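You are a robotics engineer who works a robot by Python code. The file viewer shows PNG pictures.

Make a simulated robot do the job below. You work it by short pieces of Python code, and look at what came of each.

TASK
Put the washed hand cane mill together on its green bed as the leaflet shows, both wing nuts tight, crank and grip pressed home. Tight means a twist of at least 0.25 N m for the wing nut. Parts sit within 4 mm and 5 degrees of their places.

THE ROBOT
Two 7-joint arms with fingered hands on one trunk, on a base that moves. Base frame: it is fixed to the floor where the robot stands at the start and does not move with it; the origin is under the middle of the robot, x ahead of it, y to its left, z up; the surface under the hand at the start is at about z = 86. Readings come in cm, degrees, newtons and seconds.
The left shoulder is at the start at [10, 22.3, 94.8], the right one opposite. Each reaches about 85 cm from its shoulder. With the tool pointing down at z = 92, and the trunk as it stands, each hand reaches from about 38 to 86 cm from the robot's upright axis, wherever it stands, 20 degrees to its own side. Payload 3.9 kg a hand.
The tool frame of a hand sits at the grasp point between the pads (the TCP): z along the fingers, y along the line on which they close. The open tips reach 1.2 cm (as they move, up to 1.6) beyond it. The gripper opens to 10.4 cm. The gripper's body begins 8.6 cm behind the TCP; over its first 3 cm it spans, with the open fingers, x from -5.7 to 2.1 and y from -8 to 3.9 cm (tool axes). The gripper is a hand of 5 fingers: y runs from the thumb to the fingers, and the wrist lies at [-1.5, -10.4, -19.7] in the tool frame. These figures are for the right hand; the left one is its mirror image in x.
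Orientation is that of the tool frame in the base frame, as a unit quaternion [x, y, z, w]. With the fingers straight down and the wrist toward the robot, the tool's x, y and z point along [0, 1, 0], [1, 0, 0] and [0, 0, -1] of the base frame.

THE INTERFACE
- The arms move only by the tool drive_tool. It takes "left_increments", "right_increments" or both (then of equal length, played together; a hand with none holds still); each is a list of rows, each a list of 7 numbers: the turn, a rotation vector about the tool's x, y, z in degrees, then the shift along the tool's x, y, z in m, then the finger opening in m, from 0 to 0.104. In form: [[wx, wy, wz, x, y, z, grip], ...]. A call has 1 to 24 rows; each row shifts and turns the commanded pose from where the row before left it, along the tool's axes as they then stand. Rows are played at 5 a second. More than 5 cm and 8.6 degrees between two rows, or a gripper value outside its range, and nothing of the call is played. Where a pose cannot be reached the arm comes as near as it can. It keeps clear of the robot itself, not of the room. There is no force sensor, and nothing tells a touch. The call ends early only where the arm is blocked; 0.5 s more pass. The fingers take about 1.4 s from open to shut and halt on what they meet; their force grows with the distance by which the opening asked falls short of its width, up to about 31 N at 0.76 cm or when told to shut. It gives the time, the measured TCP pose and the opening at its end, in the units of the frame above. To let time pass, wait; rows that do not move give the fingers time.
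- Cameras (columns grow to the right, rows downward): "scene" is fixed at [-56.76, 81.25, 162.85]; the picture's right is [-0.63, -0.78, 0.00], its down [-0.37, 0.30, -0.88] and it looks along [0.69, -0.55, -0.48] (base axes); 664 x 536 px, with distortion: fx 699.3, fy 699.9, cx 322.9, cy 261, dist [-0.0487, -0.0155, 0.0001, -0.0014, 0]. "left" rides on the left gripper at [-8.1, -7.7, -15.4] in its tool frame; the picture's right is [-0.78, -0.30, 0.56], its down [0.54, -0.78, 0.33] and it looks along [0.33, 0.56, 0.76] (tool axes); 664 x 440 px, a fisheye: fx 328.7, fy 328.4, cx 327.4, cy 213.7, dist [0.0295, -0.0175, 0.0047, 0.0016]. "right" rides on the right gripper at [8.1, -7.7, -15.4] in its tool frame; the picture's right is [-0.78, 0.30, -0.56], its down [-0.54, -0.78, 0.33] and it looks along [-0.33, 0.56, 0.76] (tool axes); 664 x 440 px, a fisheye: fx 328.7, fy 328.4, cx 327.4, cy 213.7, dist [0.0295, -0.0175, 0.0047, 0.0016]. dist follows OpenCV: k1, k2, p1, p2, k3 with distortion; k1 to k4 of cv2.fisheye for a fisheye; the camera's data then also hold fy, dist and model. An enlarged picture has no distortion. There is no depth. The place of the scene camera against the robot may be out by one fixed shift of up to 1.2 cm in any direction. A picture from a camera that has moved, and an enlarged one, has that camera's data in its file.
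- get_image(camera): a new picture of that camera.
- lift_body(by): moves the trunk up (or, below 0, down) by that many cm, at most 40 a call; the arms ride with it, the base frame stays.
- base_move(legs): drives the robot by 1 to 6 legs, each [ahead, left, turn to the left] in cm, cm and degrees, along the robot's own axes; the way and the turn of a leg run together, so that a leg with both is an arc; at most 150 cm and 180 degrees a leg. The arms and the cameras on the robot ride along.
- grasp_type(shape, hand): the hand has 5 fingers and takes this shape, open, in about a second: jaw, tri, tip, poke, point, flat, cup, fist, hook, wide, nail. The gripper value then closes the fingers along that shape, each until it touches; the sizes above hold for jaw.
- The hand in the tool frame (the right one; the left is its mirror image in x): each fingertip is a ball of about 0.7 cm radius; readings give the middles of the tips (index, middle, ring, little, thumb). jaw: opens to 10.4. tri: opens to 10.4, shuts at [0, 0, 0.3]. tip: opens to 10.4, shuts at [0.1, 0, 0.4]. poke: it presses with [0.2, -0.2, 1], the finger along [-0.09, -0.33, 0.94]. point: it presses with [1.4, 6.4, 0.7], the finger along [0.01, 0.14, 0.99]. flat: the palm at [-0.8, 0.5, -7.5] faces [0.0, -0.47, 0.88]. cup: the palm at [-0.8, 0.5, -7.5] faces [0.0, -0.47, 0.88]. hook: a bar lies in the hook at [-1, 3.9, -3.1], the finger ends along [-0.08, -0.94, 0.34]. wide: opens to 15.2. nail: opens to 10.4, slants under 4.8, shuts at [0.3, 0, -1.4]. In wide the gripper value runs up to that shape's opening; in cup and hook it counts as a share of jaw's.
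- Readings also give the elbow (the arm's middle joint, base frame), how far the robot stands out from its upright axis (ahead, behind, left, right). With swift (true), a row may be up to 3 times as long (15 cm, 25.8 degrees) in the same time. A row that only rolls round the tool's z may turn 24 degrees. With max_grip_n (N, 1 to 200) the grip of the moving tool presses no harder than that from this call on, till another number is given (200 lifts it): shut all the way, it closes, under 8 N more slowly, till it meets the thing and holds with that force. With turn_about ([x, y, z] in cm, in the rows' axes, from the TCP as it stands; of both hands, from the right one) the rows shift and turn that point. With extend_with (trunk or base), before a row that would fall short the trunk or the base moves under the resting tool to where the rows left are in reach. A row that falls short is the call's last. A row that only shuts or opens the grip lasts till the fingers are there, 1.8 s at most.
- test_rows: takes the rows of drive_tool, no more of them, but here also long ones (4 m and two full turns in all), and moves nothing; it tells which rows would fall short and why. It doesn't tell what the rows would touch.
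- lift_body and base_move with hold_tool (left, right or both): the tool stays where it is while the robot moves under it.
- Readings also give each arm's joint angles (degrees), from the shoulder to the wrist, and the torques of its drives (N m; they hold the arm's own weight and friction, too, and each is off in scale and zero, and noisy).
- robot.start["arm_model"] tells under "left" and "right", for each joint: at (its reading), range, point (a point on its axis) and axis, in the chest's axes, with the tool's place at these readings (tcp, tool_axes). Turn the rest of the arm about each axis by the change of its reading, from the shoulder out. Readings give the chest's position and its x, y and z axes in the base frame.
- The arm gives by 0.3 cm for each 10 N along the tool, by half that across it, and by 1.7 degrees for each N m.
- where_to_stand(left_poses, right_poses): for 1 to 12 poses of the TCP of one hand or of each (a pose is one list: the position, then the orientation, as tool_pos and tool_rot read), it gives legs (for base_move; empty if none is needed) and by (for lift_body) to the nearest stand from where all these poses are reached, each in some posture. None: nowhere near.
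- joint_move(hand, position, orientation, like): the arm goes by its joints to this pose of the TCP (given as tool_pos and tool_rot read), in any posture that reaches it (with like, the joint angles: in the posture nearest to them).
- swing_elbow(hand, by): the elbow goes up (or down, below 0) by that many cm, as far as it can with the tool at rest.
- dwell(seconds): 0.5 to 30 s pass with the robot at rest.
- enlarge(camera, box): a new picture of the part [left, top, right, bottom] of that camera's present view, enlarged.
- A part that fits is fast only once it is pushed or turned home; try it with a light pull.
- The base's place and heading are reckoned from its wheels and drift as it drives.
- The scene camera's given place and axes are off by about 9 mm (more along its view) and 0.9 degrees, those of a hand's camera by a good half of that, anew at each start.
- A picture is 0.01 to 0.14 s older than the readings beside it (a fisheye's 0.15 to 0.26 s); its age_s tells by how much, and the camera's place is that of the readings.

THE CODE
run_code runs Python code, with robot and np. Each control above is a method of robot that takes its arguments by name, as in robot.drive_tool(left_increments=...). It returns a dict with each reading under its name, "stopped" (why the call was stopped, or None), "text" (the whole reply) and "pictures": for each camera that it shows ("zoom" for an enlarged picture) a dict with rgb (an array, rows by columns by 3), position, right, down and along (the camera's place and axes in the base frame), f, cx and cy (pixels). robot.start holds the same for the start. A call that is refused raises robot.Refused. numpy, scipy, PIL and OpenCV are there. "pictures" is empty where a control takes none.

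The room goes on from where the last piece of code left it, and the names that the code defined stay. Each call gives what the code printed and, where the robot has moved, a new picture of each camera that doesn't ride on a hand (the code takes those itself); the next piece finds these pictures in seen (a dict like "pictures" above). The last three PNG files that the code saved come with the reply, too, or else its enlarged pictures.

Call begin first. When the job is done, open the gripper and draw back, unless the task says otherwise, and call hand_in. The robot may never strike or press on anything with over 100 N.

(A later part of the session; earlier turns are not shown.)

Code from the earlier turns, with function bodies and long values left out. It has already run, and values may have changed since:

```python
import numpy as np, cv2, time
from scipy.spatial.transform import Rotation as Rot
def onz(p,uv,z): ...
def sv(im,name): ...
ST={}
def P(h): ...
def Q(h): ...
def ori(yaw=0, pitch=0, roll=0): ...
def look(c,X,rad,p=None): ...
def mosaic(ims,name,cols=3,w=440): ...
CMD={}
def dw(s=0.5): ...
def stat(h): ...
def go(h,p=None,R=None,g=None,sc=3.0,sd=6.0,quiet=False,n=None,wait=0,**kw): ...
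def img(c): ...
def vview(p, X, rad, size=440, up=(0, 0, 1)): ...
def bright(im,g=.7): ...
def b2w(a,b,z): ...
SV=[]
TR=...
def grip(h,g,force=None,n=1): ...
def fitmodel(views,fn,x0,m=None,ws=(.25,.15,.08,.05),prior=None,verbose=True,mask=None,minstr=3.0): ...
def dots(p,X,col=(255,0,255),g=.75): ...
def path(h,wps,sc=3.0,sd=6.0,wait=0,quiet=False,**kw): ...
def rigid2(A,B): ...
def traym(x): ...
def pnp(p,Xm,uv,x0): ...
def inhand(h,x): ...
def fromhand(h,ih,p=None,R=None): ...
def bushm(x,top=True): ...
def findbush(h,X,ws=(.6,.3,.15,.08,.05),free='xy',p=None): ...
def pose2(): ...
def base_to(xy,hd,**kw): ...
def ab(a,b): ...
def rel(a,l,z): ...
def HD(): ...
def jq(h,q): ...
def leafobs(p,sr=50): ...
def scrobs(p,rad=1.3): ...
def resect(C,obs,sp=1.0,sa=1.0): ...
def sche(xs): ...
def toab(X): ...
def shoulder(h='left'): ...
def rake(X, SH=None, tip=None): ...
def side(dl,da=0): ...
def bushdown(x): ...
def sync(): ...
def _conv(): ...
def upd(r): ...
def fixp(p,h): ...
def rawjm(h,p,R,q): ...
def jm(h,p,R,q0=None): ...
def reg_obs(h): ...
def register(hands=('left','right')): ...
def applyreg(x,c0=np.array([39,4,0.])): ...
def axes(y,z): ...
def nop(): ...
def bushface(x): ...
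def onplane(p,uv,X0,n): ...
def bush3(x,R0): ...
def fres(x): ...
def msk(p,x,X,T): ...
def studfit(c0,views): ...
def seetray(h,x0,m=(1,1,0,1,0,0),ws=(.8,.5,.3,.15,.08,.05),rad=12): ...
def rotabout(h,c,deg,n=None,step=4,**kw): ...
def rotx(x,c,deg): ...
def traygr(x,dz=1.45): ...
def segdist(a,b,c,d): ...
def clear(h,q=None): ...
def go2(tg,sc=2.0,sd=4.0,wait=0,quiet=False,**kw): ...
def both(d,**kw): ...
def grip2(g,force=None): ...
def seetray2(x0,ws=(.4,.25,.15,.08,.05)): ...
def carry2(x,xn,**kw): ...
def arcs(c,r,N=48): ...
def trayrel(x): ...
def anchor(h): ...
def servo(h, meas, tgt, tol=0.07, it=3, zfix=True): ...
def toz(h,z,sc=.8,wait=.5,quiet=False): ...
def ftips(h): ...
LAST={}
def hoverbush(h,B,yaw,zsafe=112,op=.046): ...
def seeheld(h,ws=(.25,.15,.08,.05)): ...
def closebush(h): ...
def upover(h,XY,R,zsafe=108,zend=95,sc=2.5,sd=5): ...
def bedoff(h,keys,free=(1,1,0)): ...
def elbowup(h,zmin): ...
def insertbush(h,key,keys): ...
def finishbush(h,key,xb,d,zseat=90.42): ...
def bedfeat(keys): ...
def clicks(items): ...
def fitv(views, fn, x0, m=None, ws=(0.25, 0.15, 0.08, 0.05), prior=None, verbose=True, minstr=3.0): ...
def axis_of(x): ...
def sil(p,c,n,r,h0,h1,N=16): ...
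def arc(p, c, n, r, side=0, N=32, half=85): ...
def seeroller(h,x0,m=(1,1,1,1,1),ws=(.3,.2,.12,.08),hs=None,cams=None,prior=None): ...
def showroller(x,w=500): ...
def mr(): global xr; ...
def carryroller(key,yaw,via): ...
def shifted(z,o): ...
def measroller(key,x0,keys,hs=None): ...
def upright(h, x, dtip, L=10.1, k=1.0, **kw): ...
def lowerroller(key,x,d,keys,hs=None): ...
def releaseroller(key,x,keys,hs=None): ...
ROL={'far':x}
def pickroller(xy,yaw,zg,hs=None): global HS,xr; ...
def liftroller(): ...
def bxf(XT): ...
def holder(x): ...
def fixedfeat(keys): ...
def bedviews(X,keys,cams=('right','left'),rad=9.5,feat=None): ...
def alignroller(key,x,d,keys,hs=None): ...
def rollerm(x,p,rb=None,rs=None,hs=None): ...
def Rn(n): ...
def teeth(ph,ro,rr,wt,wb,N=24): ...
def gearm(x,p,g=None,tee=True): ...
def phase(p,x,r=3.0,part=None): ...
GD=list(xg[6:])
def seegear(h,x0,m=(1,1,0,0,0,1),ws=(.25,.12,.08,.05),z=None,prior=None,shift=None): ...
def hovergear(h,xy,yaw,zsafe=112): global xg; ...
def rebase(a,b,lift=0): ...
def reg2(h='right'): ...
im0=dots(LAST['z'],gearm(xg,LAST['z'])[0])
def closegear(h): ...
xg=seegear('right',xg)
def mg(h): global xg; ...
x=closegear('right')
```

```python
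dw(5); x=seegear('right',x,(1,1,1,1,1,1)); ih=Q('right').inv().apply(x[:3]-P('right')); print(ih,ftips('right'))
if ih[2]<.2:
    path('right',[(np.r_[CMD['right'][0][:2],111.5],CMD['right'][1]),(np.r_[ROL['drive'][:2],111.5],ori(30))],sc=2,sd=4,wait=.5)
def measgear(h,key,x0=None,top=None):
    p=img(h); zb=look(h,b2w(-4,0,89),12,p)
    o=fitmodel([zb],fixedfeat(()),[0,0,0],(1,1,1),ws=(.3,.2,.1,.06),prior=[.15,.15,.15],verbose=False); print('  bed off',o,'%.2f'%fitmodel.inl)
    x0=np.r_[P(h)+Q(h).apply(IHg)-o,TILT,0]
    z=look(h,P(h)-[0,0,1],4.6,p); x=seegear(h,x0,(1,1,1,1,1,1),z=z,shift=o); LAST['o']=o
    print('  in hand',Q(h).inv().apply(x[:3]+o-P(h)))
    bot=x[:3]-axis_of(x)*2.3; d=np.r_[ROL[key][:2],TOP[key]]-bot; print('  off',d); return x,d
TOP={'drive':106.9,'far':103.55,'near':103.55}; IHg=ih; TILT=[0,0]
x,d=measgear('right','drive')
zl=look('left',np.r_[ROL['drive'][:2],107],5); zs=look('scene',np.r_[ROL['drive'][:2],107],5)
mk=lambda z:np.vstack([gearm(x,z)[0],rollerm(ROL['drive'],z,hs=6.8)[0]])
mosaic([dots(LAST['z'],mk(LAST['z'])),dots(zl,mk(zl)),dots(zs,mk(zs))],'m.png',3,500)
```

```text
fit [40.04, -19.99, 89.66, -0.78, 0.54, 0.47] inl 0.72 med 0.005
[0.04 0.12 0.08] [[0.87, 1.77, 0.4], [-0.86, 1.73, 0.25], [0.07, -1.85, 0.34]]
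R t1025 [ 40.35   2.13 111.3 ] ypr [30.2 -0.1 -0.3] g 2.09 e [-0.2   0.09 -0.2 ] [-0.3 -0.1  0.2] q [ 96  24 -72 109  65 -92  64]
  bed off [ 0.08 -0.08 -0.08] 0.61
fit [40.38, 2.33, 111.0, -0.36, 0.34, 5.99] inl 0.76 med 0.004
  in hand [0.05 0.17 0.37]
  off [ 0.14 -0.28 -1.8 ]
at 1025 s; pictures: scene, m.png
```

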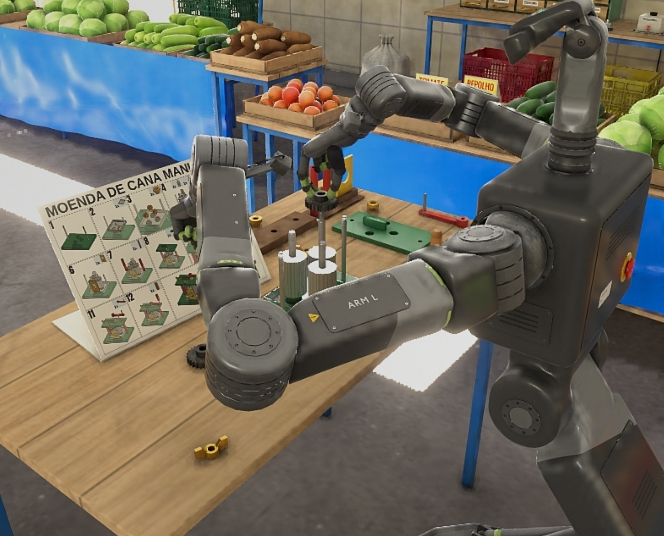

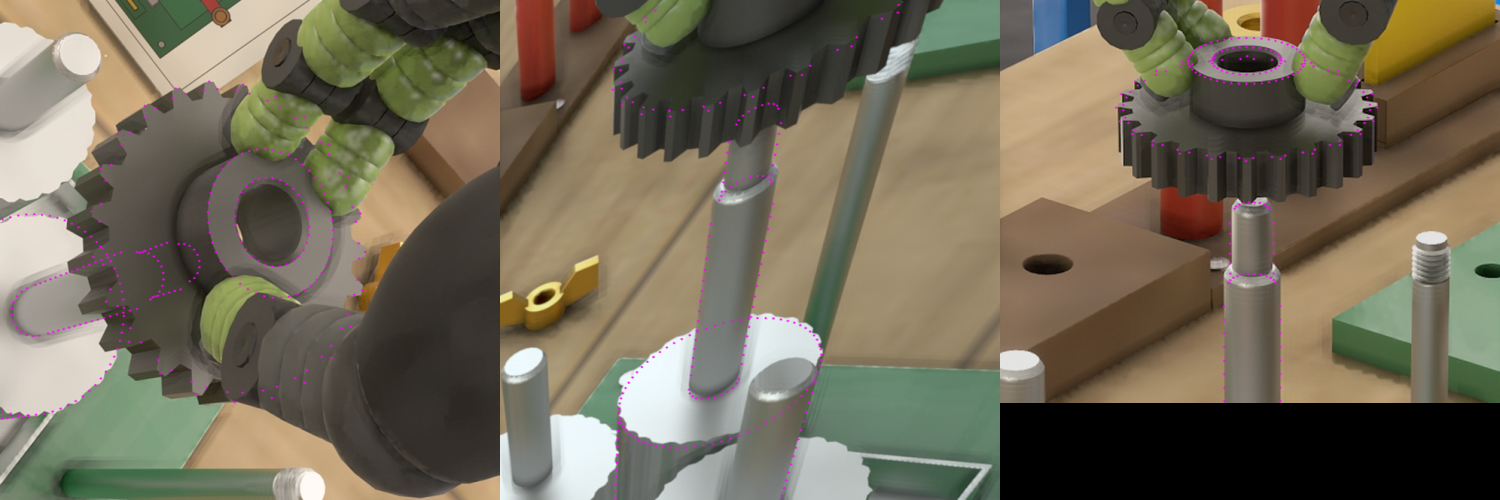

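```python
IHg=np.array([.05,.15,.33])
go('right',CMD['right'][0]+np.r_[d[:2]*.9,-1.2],sc=.6,quiet=True)
go('right',CMD['right'][0]+[0,0,-2.0],sc=.4,wait=.5,quiet=True)
x,d=measgear('right','drive'); TILT=list(x[3:5])
go('right',CMD['right'][0]+np.r_[d[:2]*.8,0],quiet=True)
go('right',CMD['right'][0]+[0,0,-2.0],sc=.3,wait=.5,quiet=True)
x,d=measgear('right','drive')
zs=look('scene',np.r_[ROL['drive'][:2],105],5)
mosaic([dots(LAST['z'],mk(LAST['z'])),dots(zs,mk(zs))],'m.png',2,500)
```

```text
bed off [ 0.09 -0.01 -0.07] 0.61
fit [40.86, 2.14, 108.0, -0.28, 0.39, 6.03] inl 0.74 med 0.004
  in hand [0.11 0.32 0.38]
  off [-0.33 -0.09  1.2 ]
  bed off [ 0.   -0.    0.01] 0.62
fit [40.47, 2.01, 105.98, -0.58, 0.5, 6.06] inl 0.64 med 0.004
  in hand [0.12 0.18 0.27]
  off [0.05 0.05 3.22]
at 1030 s; pictures: scene, m.png
```

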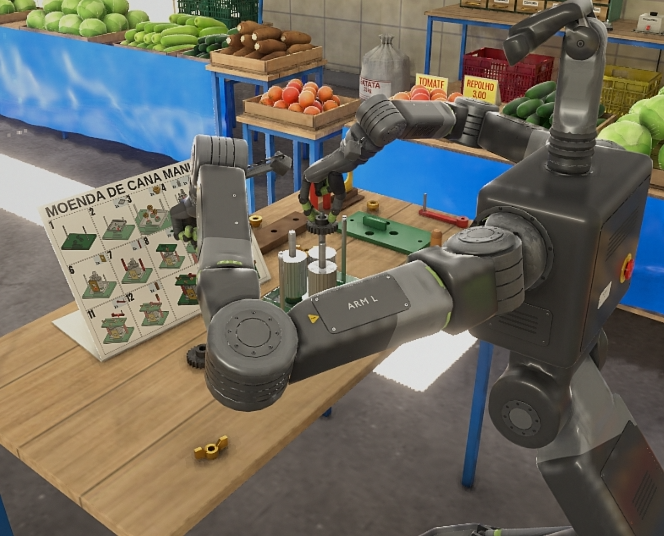

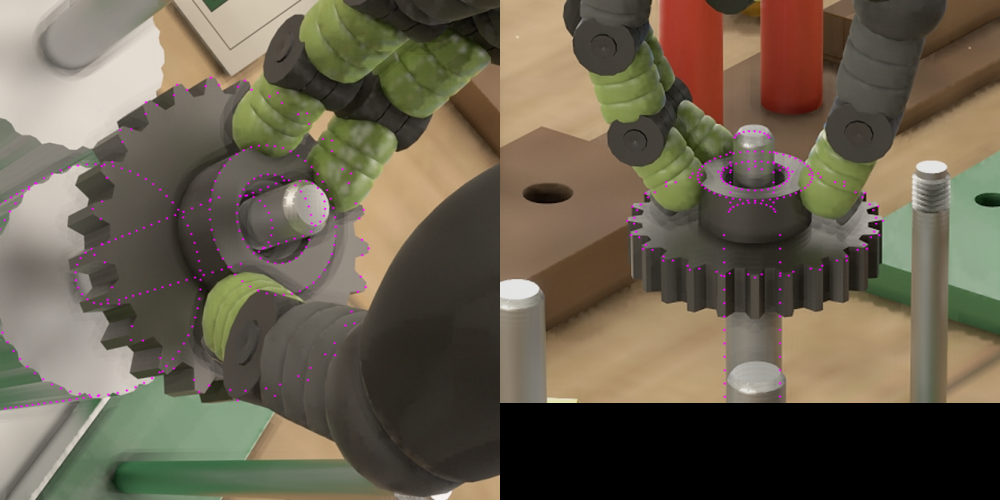

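```python
go('right',CMD['right'][0]+[0,0,-3.0],sc=.4,wait=.5,quiet=True)
x,d=measgear('right','drive')
go('right',CMD['right'][0]+np.r_[d[:2]*.7,100.6-x[2]],sc=.4,wait=.5,quiet=True)
x,d=measgear('right','drive')
def relgear(h,key,x,up=8):
    grip(h,.036,force=200); dw(); go(h,CMD[h][0]+[0,0,up],sc=1.2,wait=.5,quiet=True)
    p=img(h); zb=look(h,b2w(-4,0,89),12,p)
    o=fitmodel([zb],fixedfeat(()),[0,0,0],(1,1,1),ws=(.3,.2,.1,.06),prior=[.15,.15,.15],verbose=False)
    return seegear(h,np.r_[x[:2],100.55,0,0,0],(1,1,1,1,1,1),z=look(h,x[:3]-[0,0,1],4.6,p),shift=o)
GEAR={}
if x[2]<100.9: GEAR['drive']=x=relgear('right','drive',x)
zs=look('scene',np.r_[ROL['drive'][:2],100],7)
mosaic([dots(LAST['z'],mk(LAST['z'])),dots(zs,mk(zs))],'m.png',2,500)
```

```text
bed off [-0.05 -0.15 -0.05] 0.60
fit [40.52, 2.03, 102.9, -0.23, 0.57, 6.11] inl 0.60 med 0.006
  in hand [0.04 0.02 0.31]
  off [0.02 0.03 6.3 ]
  bed off [0.02 0.02 0.1 ] 0.55
fit [40.49, 2.09, 100.6, -0.22, 0.26, 6.14] inl 0.58 med 0.005
  in hand [0.06 0.22 0.18]
  off [ 0.05 -0.04  8.6 ]
fit [40.45, 2.09, 100.59, -0.22, 0.16, 6.34] inl 0.80 med 0.003
at 1040 s; pictures: scene, m.png
```

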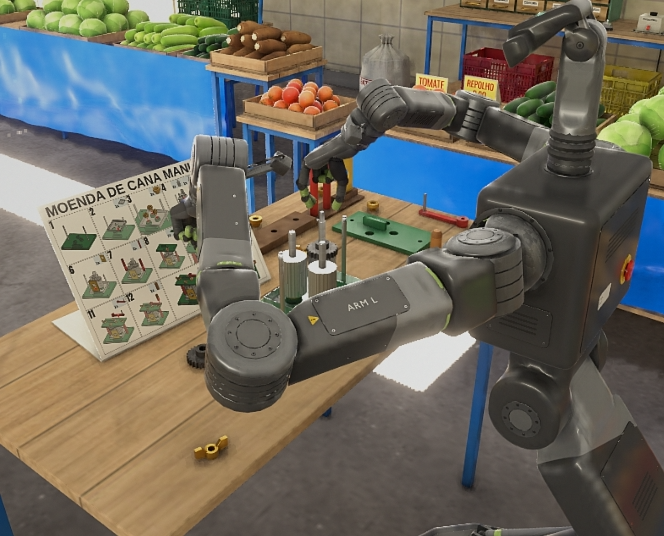

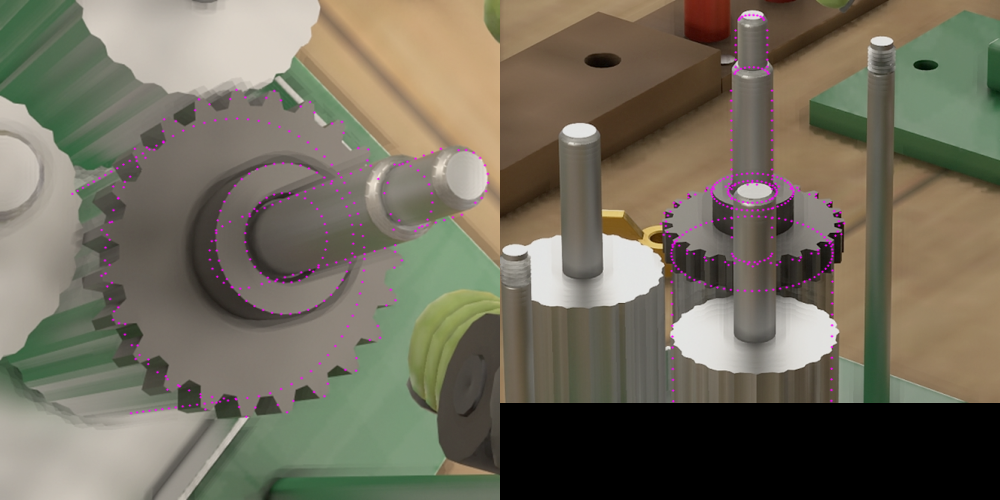

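```python
pp=SV[4]['z']['grip']; g3=onz(vview(pp,TR['grip'][0],8,500),np.array([310,376.]),88.3); print(g3)
hovergear('right',g3[:2],35)
im0=dots(LAST['z'],gearm(xg,LAST['z'])[0]); x=None
if fitv.inl>.4: x=closegear('right')
mosaic([im0,dots(LAST['z'],gearm(x,LAST['z'])[0])],'m.png',2,450)
```

```text
[ 39.52 -39.45  88.3 ]
R t1048 [ 39.42 -39.64  91.83] ypr [35.   0.4 -0. ] g 3.77 e [-0.1  -0.18 -0.17] [ 0.2 -0.4 -0. ] q [ 68 100 -84 121  84 -36   0]
({'L': [56.6, 54.3, 50.7], 'R': [38.5, 35.6, 33.8]}, 'elbow z 120')
fit [39.65, -39.49, 88.3, 0.0, 0.0, 2.05] inl 0.91 med 0.004
fit [39.68, -39.55, 88.3, 0.0, 0.0, 2.02] inl 0.86 med 0.005
  servo [-0.19 -0.33]
fit [39.56, -39.56, 88.3, 0.0, 0.0, 1.91] inl 0.88 med 0.004
  servo [ 0.12 -0.15]
R t1052 [ 39.65 -39.61  88.39] ypr [34.9  0.4 -0.2] g 3.85 e [ 0.04  0.01 -0.02] [ 0.  -0.4 -0.1] q [ 65  98 -87 119  80 -30   2]
fit [39.69, -39.49, 88.3, 0.0, 0.0, 2.07] inl 0.82 med 0.007
  servo [0.07 0.05]
R t1052 [ 39.65 -39.61  88.39] ypr [34.9  0.4 -0.2] g 3.85 e [ 0.04  0.01 -0.02] [ 0.  -0.4 -0.1] q [ 65  98 -87 119  80 -30   2]
[ 39.79 -39.55  88.46]
2.67 [[0.95, 2.0, 0.29], [-0.86, 1.87, 0.28], [-0.03, -1.85, 0.18]]
[ 39.65 -39.68  88.38] 2.32 [[0.77, 1.86, 0.4], [-0.94, 1.77, 0.33], [0.02, -1.81, 0.3]]
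fit [39.74, -39.58, 89.45, -0.85, 1.01, 2.93] inl 0.78 med 0.005
in hand [0.12 0.25 0.11]
at 1059 s; pictures: scene, m.png
```

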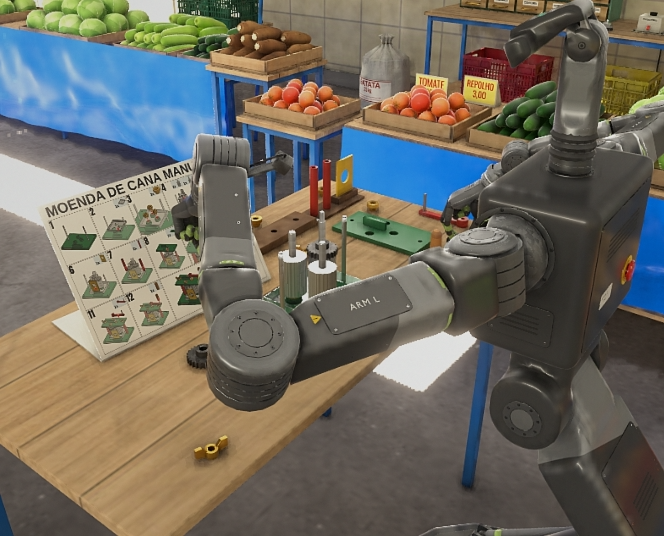

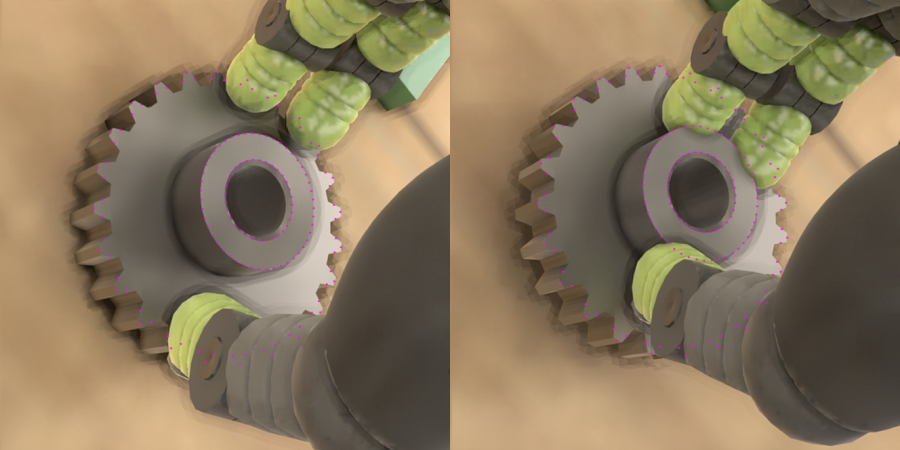

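```python
IHg=np.array([.08,.2,.25]); TILT=[0,0]
def meshphase(key,ph1=None):
    ph1=GEAR['drive'][5] if ph1 is None else ph1
    v=ROL[key][:2]-GEAR['drive'][:2]; return (7.5-ph1+2*np.degrees(np.arctan2(v[1],v[0])))%15
def wrap(a,m=15): return (a+m/2)%m-m/2
path('right',[(np.r_[CMD['right'][0][:2],100],CMD['right'][1]),([44,-20,111.5],ori(25)),(np.r_[ROL['far'][:2],111.5],ori(14.8)),(np.r_[ROL['far'][:2],107],ori(14.8))],sc=3,sd=5,wait=.5)
x,d=measgear('right','far'); print('phase want',meshphase('far'),'have',x[5]%15)
zs=look('scene',np.r_[ROL['far'][:2],103],6)
mk=lambda z:np.vstack([gearm(x,z)[0],rollerm(ROL['far'],z)[0]])
mosaic([dots(LAST['z'],mk(LAST['z'])),dots(zs,mk(zs))],'m.png',2,500)
```

```text
R t1067 [ 42.99   7.56 106.99] ypr [14.9 -0.2  0. ] g 2.28 e [ 0.    0.07 -0.01] [-0.   0.2  0.1] q [ 96  12 -80  96  58 -94  78]
  bed off [-0.01 -0.03 -0.06] 0.56
fit [43.12, 7.79, 106.66, 0.52, -1.21, -0.42] inl 0.76 med 0.004
  in hand [0.16 0.16 0.38]
  off [-0.11 -0.35 -0.81]
phase want 10.835975200400839 have 14.579603379651049
at 1067 s; pictures: scene, m.png
```

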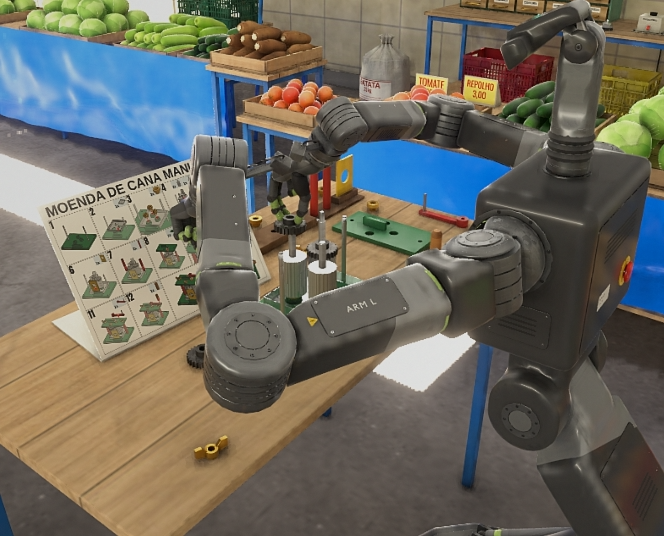

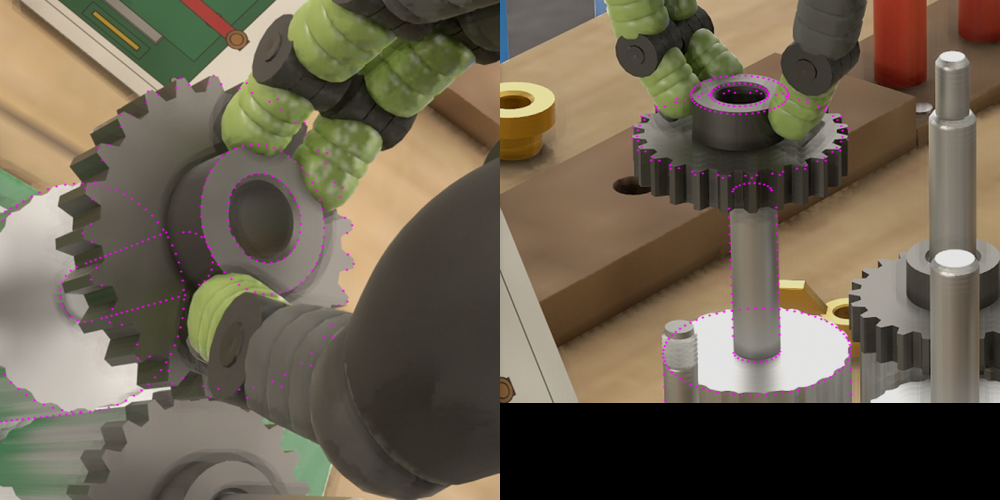

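```python
def gearon(h,key,x,d):
    global TILT
    for i in range(2):
        go(h,CMD[h][0]+np.r_[d[:2]*.9,d[2]+.35],sc=.6,wait=.5,quiet=True); x,d=measgear(h,key); TILT=list(x[3:5])
        if np.linalg.norm(d[:2])<.12: break
    go(h,CMD[h][0]+np.r_[d[:2]*.5,d[2]-1.0],sc=.25,wait=.5,quiet=True); x,d=measgear(h,key); TILT=list(x[3:5])
    if d[2]<.6: print('NOT ON'); return x,d
    go(h,CMD[h][0]+np.r_[d[:2]*.7,101.95-x[2]],sc=.4,wait=.5,quiet=True); x,d=measgear(h,key)
    return x,d
def meshnow(h,x):
    o=LAST['o']; z=shifted(look(h,(x[:3]+GEAR['drive'][:3])/2-[0,0,1],7),o)
    g=seegear(h,GEAR['drive'],(1,1,0,0,0,1),z=z); v=x[:2]-g[:2]; th=np.degrees(np.arctan2(v[1],v[0]))
    e=wrap(7.5-g[5]+2*th-x[5]); print('  centres',np.linalg.norm(v).round(2),'turn by',round(e,2)); LAST['zm']=dots(z,np.vstack([gearm(x,z)[0],gearm(g,z)[0]])); return e
x,d=gearon('right','far',x,d); e=meshnow('right',x); sv(LAST['zm'],'m.png')
```

```text
bed off [ 0.07 -0.03  0.11] 0.50
fit [43.03, 7.43, 106.16, 0.47, -1.21, -0.17] inl 0.80 med 0.004
  in hand [0.   0.26 0.1 ]
  off [-0.03  0.01 -0.31]
  bed off [-0.09 -0.14  0.15] 0.53
fit [43.05, 7.41, 104.92, 0.53, -1.11, -0.24] inl 0.76 med 0.003
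  in hand [0.04 0.1  0.05]
  off [-0.04  0.04  0.93]
  bed off [ 0.09 -0.11  0.11] 0.64
fit [42.99, 7.35, 101.91, 0.07, -0.53, -0.79] inl 0.61 med 0.005
  in hand [0.06 0.32 0.07]
  off [0.   0.11 3.94]
fit [40.45, 1.99, 100.59, -0.22, 0.16, 6.24] inl 0.57 med 0.005
  centres 5.93 turn by -3.57
at 1072 s; pictures: scene, m.png
```

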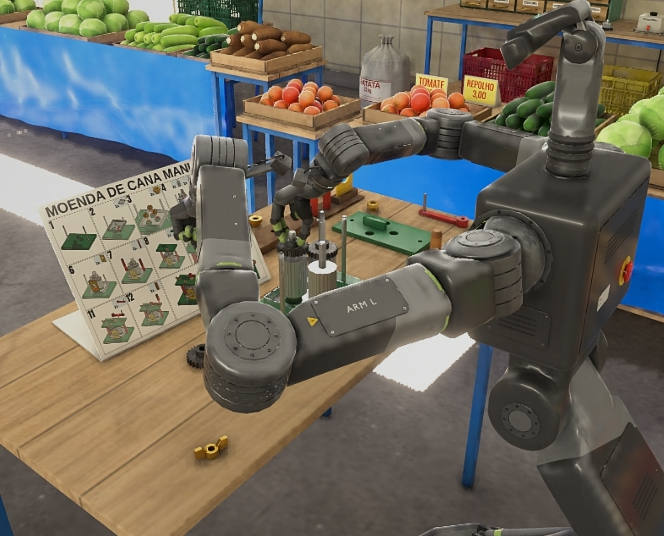

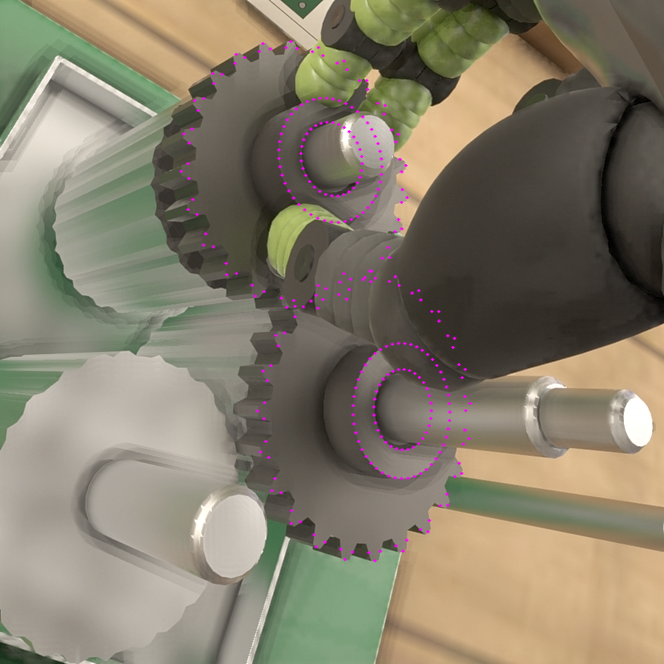

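```python
def turngear(h,x,deg,dxy=(0,0)):
    Rz=Rot.from_euler('z',deg,degrees=True); c=CMD[h][0]+(x[:3]+LAST['o']-P(h))
    go(h,Rz.apply(CMD[h][0]-c)+c+np.r_[dxy,0],Rz*CMD[h][1],sd=1.5,wait=.5,quiet=True)
turngear('right',x,-3.0,(-.03,.1))
x,d=measgear('right','far'); e=meshnow('right',x)
if abs(e)>1: turngear('right',x,e*.8)
go('right',CMD['right'][0]+[0,0,100.6-x[2]],sc=.2,wait=.5,quiet=True); x,d=measgear('right','far'); e=meshnow('right',x)
if x[2]<100.9:
    GEAR['far']=x=relgear('right','far',x,up=10)
zs=look('scene',np.r_[ab(41,-4),100],7); z=look('right',np.r_[ab(41.5,-5.5),99.5],7)
mosaic([bright(z['rgb']),bright(zs['rgb'])],'m.png',2,600)
```

```text
bed off [-0.   -0.    0.06] 0.59
fit [42.96, 7.45, 102.04, -0.05, -0.19, -2.11] inl 0.71 med 0.005
  in hand [0.09 0.17 0.09]
  off [0.03 0.03 3.81]
fit [40.46, 1.97, 100.59, -0.22, 0.16, 6.19] inl 0.55 med 0.005
  centres 6.02 turn by -0.71
  bed off [ 0.   -0.01 -0.05] 0.63
fit [42.94, 7.36, 100.56, -0.02, 0.04, -1.9] inl 0.62 med 0.004
  in hand [0.01 0.15 0.35]
  off [0.05 0.13 5.29]
fit [40.44, 2.0, 100.59, -0.22, 0.16, 6.34] inl 0.49 med 0.005
  centres 5.9 turn by -1.88
fit [42.95, 7.37, 100.55, -0.12, -0.03, -1.9] inl 0.86 med 0.003
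at 1081 s; pictures: scene, m.png
```

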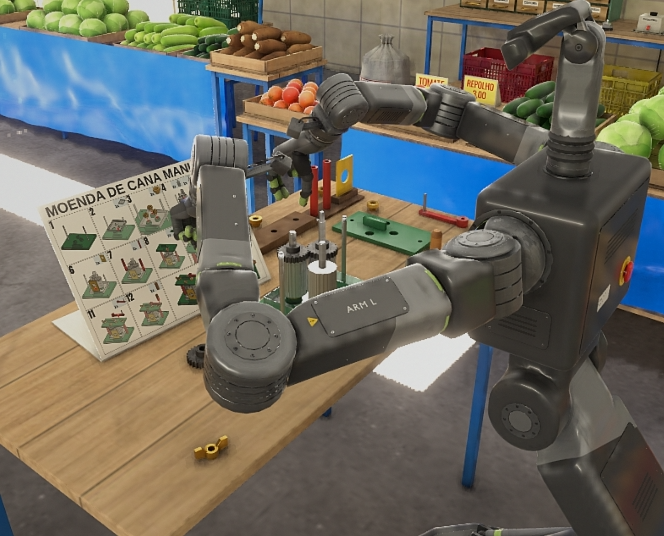

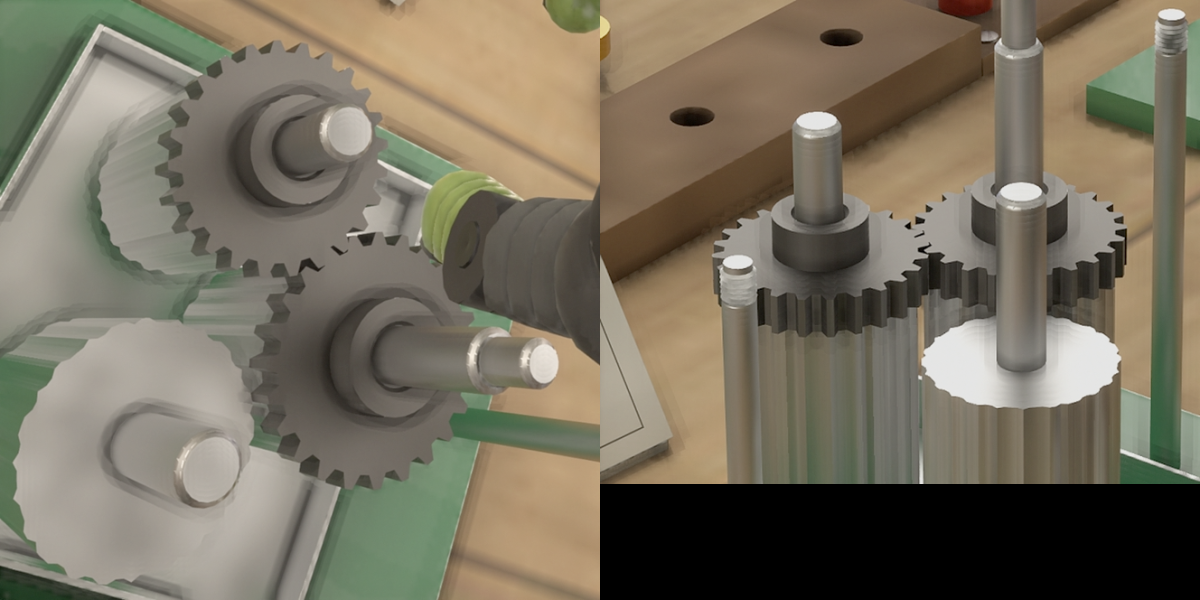

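```python
path('right',[(np.r_[CMD['right'][0][:2],113],CMD['right'][1]),(np.r_[ab(46,-32),114],ori(50))],quiet=True)
hovergear('left',[39.55,30.7],-20)
im0=dots(LAST['z'],gearm(xg,LAST['z'])[0]); x=None
if fitv.inl>.4: x=closegear('left')
mosaic([im0,dots(LAST['z'],gearm(x,LAST['z'])[0])],'m.png',2,450)
```

```text
L t1090 [39.43 30.65 92.03] ypr [-20.2   0.2  -0.1] g 4.02 e [-0.12 -0.05  0.03] [-0.2 -0.1 -0.2] q [ 61  60 -62  99  75 -56   1]
({'L': [18.9, 16.0, 13.7], 'R': [38.2, 35.8, 32.4]}, 'elbow z 111')
fit [39.66, 30.75, 88.3, 0.0, 0.0, 3.22] inl 0.82 med 0.005
fit [39.55, 30.66, 88.3, 0.0, 0.0, 3.33] inl 0.81 med 0.005
  servo [-0.28 -0.15]
fit [39.6, 30.67, 88.3, 0.0, 0.0, 3.24] inl 0.81 med 0.006
  servo [ 0.15 -0.  ]
L t1095 [39.55 30.75 88.42] ypr [-20.2   0.2  -0.1] g 4.02 e [-0.01  0.15  0.02] [-0.2 -0.1 -0.2] q [ 59  59 -65  97  74 -51   0]
fit [39.47, 30.72, 88.3, 0.0, 0.0, 3.27] inl 0.75 med 0.005
  servo [-0.06 -0.12]
fit [39.59, 30.66, 88.3, 0.0, 0.0, 3.32] inl 0.74 med 0.007
  servo [0.12 0.18]
fit [39.56, 30.69, 88.3, 0.0, 0.0, 3.32] inl 0.76 med 0.006
  servo [-0.06 -0.03]
L t1097 [39.55 30.75 88.57] ypr [-20.2   0.2  -0.1] g 4.02 e [-0.09  0.12  0.17] [-0.2 -0.1 -0.2] q [ 59  60 -65  97  74 -51   0]
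[39.57 30.83 88.56]
2.47 [[-0.93, 1.81, 0.23], [0.91, 1.62, 0.27], [0.01, -2.04, 0.3]]
[39.68 30.57 88.42] 2.37 [[-0.8, 1.69, 0.33], [0.87, 1.63, 0.28], [-0.04, -2.04, 0.25]]
fit [39.63, 30.61, 89.42, 1.41, 0.78, 3.52] inl 0.68 med 0.005
in hand [-0.1   0.13  0.09]
at 1105 s; pictures: scene, m.png
```

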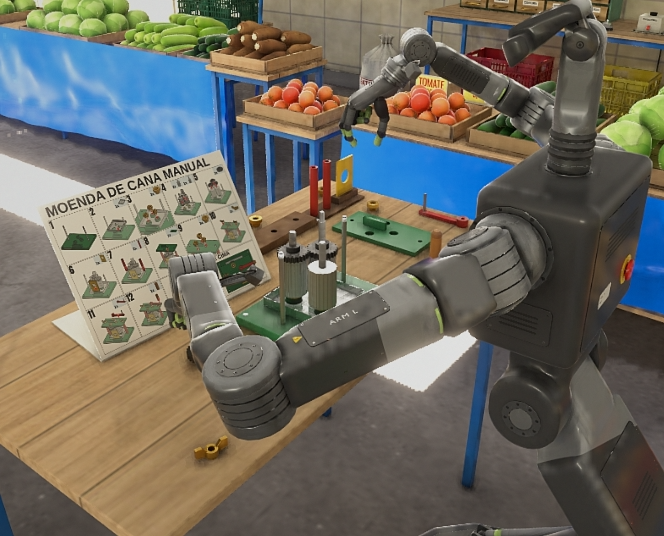

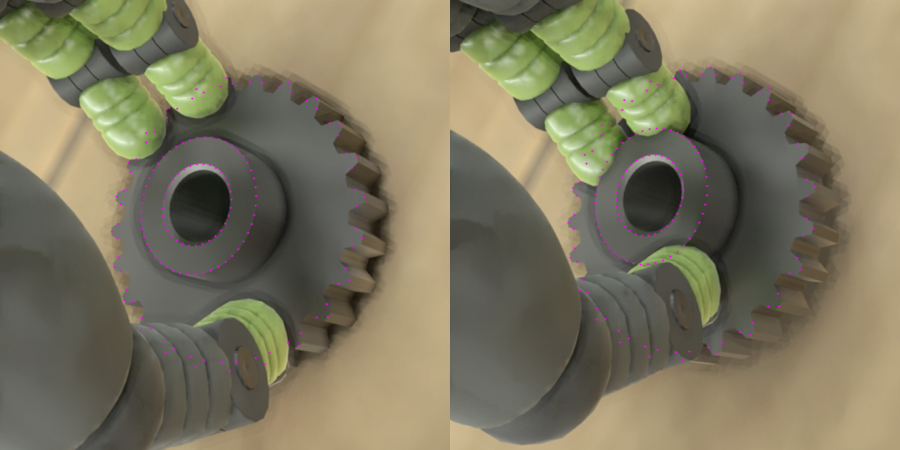

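```python
IHg=np.array([-.1,.13,.15]); TILT=[0,0]
path('left',[(np.r_[CMD['left'][0][:2],108],ori(-10)),(np.r_[ROL['near'][:2],108],ori(7)),(np.r_[ROL['near'][:2],107],ori(7))],sc=3,sd=5,wait=.5); print(clear('left'))
x,d=measgear('left','near')
x,d=gearon('left','near',x,d); e=meshnow('left',x); sv(LAST['zm'],'m.png')
```

```text
L t1111 [ 35.55   5.75 107.17] ypr [ 6.8 -0.1  0.1] g 2.06 e [-0.17 -0.03  0.17] [ 0.1  0.1 -0.2] q [  89   28  -71  121   60 -101   78]
({'L': [20.0, 16.9, 19.6], 'R': [25.9, 20.7, 22.7]}, 'elbow z 118')
  bed off [-0.03 -0.08  0.05] 0.67
fit [35.52, 5.67, 106.91, 0.7, -2.02, 1.75] inl 0.71 med 0.005
  in hand [-0.16 -0.07  0.21]
  off [ 0.22  0.04 -1.06]
  bed off [-0.08 -0.07  0.02] 0.69
fit [35.88, 5.69, 106.11, 0.79, -2.13, 1.68] inl 0.71 med 0.004
  in hand [-0.15 -0.15  0.25]
  off [-0.13  0.01 -0.26]
  bed off [ 0.01  0.06 -0.02] 0.69
fit [35.75, 5.87, 106.26, 1.09, -1.81, -1.81] inl 0.76 med 0.005
  in hand [-0.    0.03  0.21]
  off [ 0.02 -0.16 -0.41]
  bed off [-0.13  0.09 -0.01] 0.67
fit [36.08, 5.54, 105.05, 0.7, -1.92, -4.86] inl 0.31 med 0.010
  in hand [-0.16 -0.05  0.16]
  off [-0.34  0.17  0.8 ]
  bed off [-0.08 -0.09  0.08] 0.69
fit [35.57, 5.86, 101.66, 0.61, 0.99, -0.42] inl 0.70 med 0.005
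  in hand [-0.03 -0.03  0.13]
  off [ 0.17 -0.03  4.19]
fit [40.47, 2.13, 100.59, -0.22, 0.16, 6.2] inl 0.78 med 0.005
  centres 6.16 turn by 2.32
at 1118 s; pictures: scene, m.png
```

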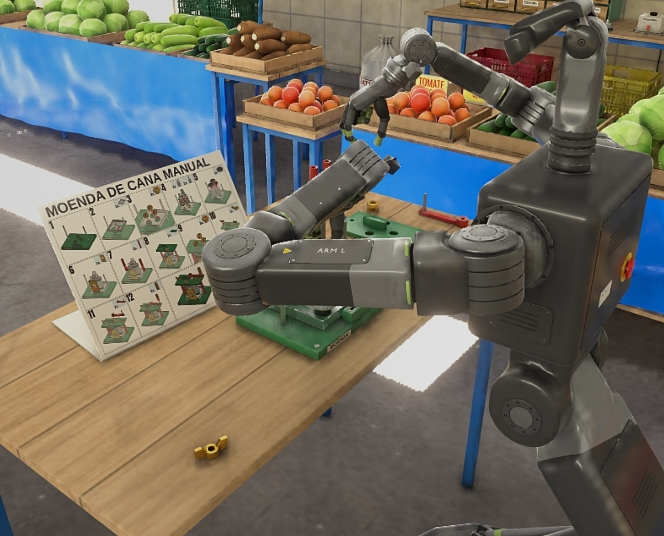

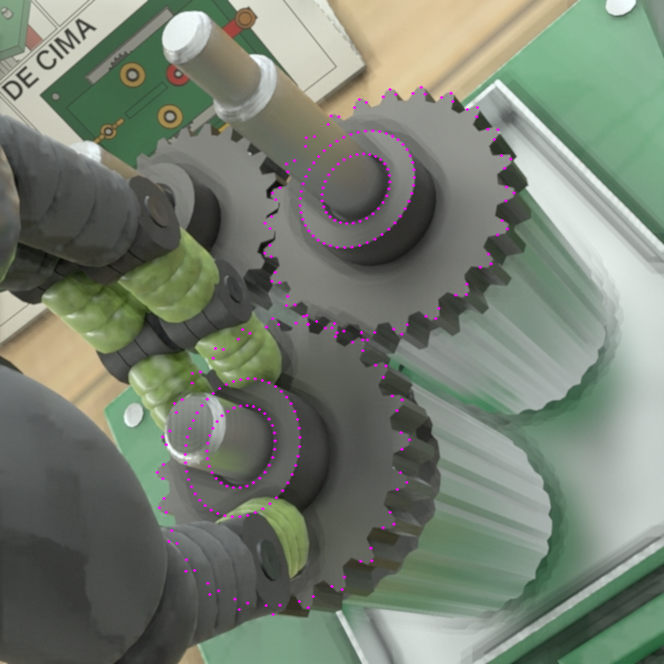

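```python
import inspect
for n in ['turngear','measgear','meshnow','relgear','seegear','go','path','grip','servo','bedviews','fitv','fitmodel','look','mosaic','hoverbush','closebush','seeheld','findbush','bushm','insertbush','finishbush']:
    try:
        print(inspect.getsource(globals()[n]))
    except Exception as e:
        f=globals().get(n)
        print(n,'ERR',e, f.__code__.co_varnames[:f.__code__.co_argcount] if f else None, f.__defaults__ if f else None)
print(x, P('left'), GEAR)
nop()
```

```text
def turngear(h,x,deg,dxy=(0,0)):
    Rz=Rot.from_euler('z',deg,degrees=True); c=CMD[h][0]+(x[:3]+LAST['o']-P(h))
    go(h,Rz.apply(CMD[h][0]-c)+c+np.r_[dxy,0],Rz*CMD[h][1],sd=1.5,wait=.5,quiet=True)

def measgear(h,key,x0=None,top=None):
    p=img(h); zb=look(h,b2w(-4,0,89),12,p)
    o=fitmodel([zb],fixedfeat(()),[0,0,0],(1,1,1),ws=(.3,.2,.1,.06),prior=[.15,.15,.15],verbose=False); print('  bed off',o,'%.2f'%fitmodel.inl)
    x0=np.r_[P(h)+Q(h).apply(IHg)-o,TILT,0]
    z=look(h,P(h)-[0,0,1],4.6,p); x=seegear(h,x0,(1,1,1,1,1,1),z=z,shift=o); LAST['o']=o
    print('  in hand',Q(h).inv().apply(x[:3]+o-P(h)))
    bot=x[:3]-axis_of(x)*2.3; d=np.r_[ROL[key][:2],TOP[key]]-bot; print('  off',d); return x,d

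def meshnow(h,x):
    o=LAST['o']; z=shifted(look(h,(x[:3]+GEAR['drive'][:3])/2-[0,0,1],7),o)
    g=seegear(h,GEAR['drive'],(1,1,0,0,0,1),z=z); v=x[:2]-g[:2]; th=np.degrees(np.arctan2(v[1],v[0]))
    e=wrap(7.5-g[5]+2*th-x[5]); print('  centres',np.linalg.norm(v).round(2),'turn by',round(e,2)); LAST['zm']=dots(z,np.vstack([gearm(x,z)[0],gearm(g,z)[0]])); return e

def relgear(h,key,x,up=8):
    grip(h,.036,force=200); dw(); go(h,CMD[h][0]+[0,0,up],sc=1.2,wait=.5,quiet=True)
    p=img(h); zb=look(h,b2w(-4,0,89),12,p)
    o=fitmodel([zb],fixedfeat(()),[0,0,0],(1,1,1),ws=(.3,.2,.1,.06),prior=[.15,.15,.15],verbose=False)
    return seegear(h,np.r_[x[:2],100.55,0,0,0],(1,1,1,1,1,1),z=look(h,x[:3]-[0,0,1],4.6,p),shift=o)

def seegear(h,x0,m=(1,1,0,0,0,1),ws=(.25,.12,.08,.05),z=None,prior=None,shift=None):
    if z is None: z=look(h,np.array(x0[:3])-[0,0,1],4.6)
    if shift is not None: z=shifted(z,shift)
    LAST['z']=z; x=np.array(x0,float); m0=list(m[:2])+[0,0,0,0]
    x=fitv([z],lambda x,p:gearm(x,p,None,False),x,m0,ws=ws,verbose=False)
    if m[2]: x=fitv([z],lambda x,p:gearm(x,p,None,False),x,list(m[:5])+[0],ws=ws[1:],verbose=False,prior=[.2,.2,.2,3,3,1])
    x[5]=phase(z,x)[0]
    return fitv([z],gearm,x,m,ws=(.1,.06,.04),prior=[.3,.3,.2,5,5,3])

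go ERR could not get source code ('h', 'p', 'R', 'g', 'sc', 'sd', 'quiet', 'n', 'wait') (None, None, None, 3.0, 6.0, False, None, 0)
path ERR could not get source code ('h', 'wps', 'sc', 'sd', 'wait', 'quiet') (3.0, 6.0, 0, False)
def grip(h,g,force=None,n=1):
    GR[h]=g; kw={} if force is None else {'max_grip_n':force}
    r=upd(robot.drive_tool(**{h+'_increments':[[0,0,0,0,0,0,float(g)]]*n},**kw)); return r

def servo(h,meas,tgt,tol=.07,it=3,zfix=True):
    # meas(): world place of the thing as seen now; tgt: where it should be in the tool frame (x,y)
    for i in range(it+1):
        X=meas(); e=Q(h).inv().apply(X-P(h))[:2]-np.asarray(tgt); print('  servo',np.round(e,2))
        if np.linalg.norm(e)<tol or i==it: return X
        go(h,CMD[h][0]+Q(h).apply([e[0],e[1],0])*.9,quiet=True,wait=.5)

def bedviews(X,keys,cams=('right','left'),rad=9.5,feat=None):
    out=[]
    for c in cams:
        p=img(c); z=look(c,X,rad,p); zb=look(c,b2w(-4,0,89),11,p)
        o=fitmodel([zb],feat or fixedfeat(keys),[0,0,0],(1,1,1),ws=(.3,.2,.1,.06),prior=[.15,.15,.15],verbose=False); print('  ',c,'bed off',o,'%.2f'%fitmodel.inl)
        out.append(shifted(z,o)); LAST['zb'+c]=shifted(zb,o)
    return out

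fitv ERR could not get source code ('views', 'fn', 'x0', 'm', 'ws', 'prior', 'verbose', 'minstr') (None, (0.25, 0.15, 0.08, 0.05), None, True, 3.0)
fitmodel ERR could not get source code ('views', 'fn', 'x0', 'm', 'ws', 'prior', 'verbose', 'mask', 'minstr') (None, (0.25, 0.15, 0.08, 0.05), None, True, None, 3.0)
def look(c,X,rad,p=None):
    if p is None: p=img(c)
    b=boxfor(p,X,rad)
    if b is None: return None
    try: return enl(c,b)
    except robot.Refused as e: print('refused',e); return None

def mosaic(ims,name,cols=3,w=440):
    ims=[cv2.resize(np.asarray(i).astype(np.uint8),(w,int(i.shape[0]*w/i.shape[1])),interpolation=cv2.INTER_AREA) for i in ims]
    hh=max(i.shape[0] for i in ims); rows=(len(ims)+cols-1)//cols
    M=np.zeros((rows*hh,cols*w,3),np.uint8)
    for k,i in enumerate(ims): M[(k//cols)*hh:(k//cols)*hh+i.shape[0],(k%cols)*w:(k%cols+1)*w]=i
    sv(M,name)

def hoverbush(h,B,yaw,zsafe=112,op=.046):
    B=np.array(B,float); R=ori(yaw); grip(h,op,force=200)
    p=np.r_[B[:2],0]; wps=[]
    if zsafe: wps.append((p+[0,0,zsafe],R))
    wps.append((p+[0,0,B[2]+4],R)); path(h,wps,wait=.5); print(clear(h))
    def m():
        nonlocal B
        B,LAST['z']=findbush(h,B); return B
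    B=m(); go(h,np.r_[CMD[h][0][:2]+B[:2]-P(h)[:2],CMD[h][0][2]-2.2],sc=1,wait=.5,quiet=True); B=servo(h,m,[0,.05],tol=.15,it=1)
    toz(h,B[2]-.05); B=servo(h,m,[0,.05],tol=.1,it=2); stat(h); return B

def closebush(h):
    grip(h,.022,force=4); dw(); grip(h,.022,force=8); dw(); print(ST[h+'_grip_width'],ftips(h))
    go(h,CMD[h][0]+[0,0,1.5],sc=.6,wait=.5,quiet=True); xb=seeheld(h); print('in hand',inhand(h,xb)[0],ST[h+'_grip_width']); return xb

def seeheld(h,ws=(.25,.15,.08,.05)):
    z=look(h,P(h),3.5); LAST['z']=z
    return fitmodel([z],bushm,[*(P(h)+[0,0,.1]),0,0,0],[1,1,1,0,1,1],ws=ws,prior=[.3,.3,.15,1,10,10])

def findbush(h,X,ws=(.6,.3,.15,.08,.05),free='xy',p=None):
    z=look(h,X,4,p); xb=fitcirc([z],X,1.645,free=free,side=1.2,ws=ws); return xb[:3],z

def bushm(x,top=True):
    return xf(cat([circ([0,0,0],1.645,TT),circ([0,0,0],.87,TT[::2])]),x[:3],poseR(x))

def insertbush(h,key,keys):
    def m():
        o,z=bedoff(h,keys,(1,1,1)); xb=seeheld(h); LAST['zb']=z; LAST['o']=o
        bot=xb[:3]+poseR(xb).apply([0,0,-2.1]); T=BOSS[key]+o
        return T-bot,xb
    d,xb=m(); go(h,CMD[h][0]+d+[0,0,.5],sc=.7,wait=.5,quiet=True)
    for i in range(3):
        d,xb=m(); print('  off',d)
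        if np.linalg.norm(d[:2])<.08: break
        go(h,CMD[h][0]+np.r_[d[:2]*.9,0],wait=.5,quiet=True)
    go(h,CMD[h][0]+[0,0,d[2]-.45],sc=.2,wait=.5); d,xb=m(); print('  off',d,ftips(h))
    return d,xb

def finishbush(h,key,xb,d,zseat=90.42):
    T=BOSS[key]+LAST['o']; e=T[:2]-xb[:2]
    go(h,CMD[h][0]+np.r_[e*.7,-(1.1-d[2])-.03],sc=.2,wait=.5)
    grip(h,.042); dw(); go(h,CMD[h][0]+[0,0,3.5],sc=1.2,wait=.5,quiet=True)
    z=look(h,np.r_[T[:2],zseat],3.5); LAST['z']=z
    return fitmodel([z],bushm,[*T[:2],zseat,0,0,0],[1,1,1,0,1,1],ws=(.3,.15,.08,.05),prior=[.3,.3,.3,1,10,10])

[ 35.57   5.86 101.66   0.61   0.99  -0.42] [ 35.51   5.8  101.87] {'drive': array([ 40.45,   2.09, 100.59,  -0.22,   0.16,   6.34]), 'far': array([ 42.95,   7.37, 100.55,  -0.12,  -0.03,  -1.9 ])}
at 1118 s; pictures: n.png
```

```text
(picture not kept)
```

```python
turngear('left',x,1.6,(0.12,-0.03))
x,d=measgear('left','near'); print(x); e=meshnow('left',x); sv(LAST['zm'],'m.png')
```

```text
bed off [-0.14 -0.02  0.03] 0.68
fit [35.67, 5.81, 101.66, 1.27, 0.57, 0.8] inl 0.67 med 0.005
  in hand [-0.03 -0.12  0.28]
  off [ 0.1  -0.    4.19]
[ 35.67   5.81 101.66   1.27   0.57   0.8 ]
fit [40.48, 2.11, 100.59, -0.22, 0.16, 6.07] inl 0.78 med 0.005
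  centres 6.06 turn by 0.54
at 1119 s; pictures: scene, m.png
```

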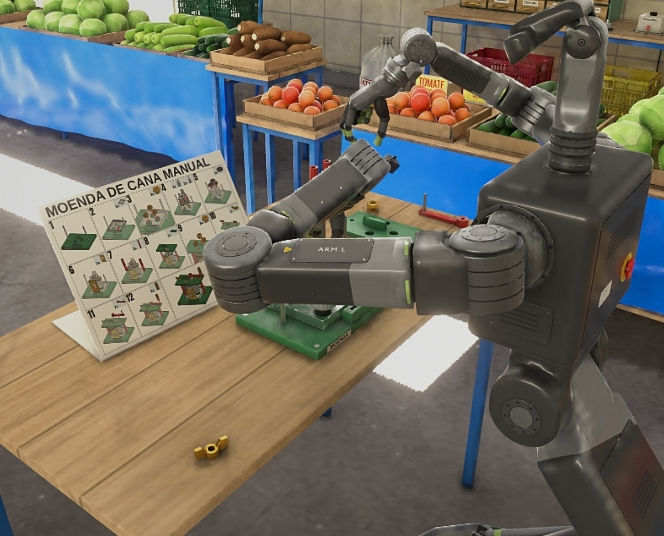

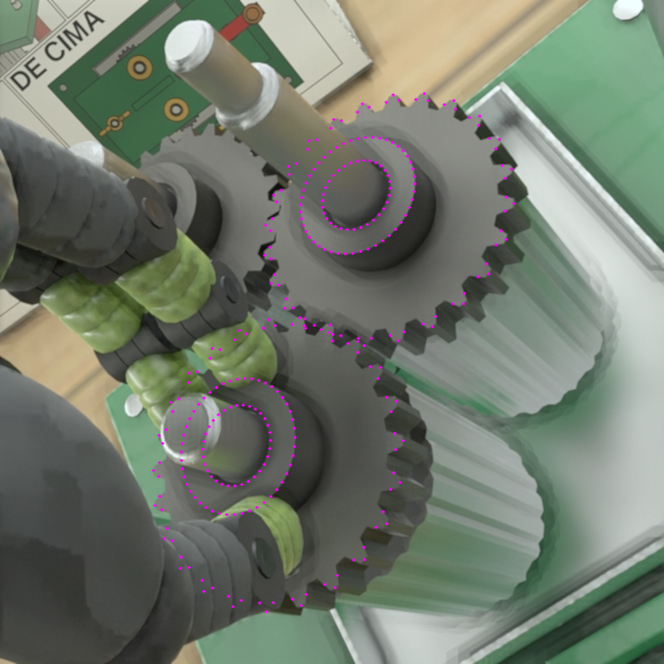

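```python
go('left',CMD['left'][0]+[0.04,0,-.55],sc=.2,wait=.5)
x,d=measgear('left','near'); print(x); e=meshnow('left',x); sv(LAST['zm'],'m.png')
```

```text
L t1121 [ 35.84   5.83 101.34] ypr [ 8.6 -0.3  0. ] g 2.2 e [ 0.1  -0.01  0.02] [-0.   0.3 -0. ] q [ 83  28 -77 122  51 -98  81]
  bed off [ 0.06 -0.18  0.07] 0.64
fit [35.71, 5.76, 101.13, 1.68, -0.28, 1.52] inl 0.66 med 0.005
  in hand [-0.23 -0.11  0.14]
  off [0.08 0.01 4.72]
[ 35.71   5.76 101.13   1.68  -0.28   1.52]
fit [40.47, 2.16, 100.59, -0.22, 0.16, 6.27] inl 0.77 med 0.005
  centres 5.97 turn by 0.63
at 1121 s; pictures: scene, m.png
```

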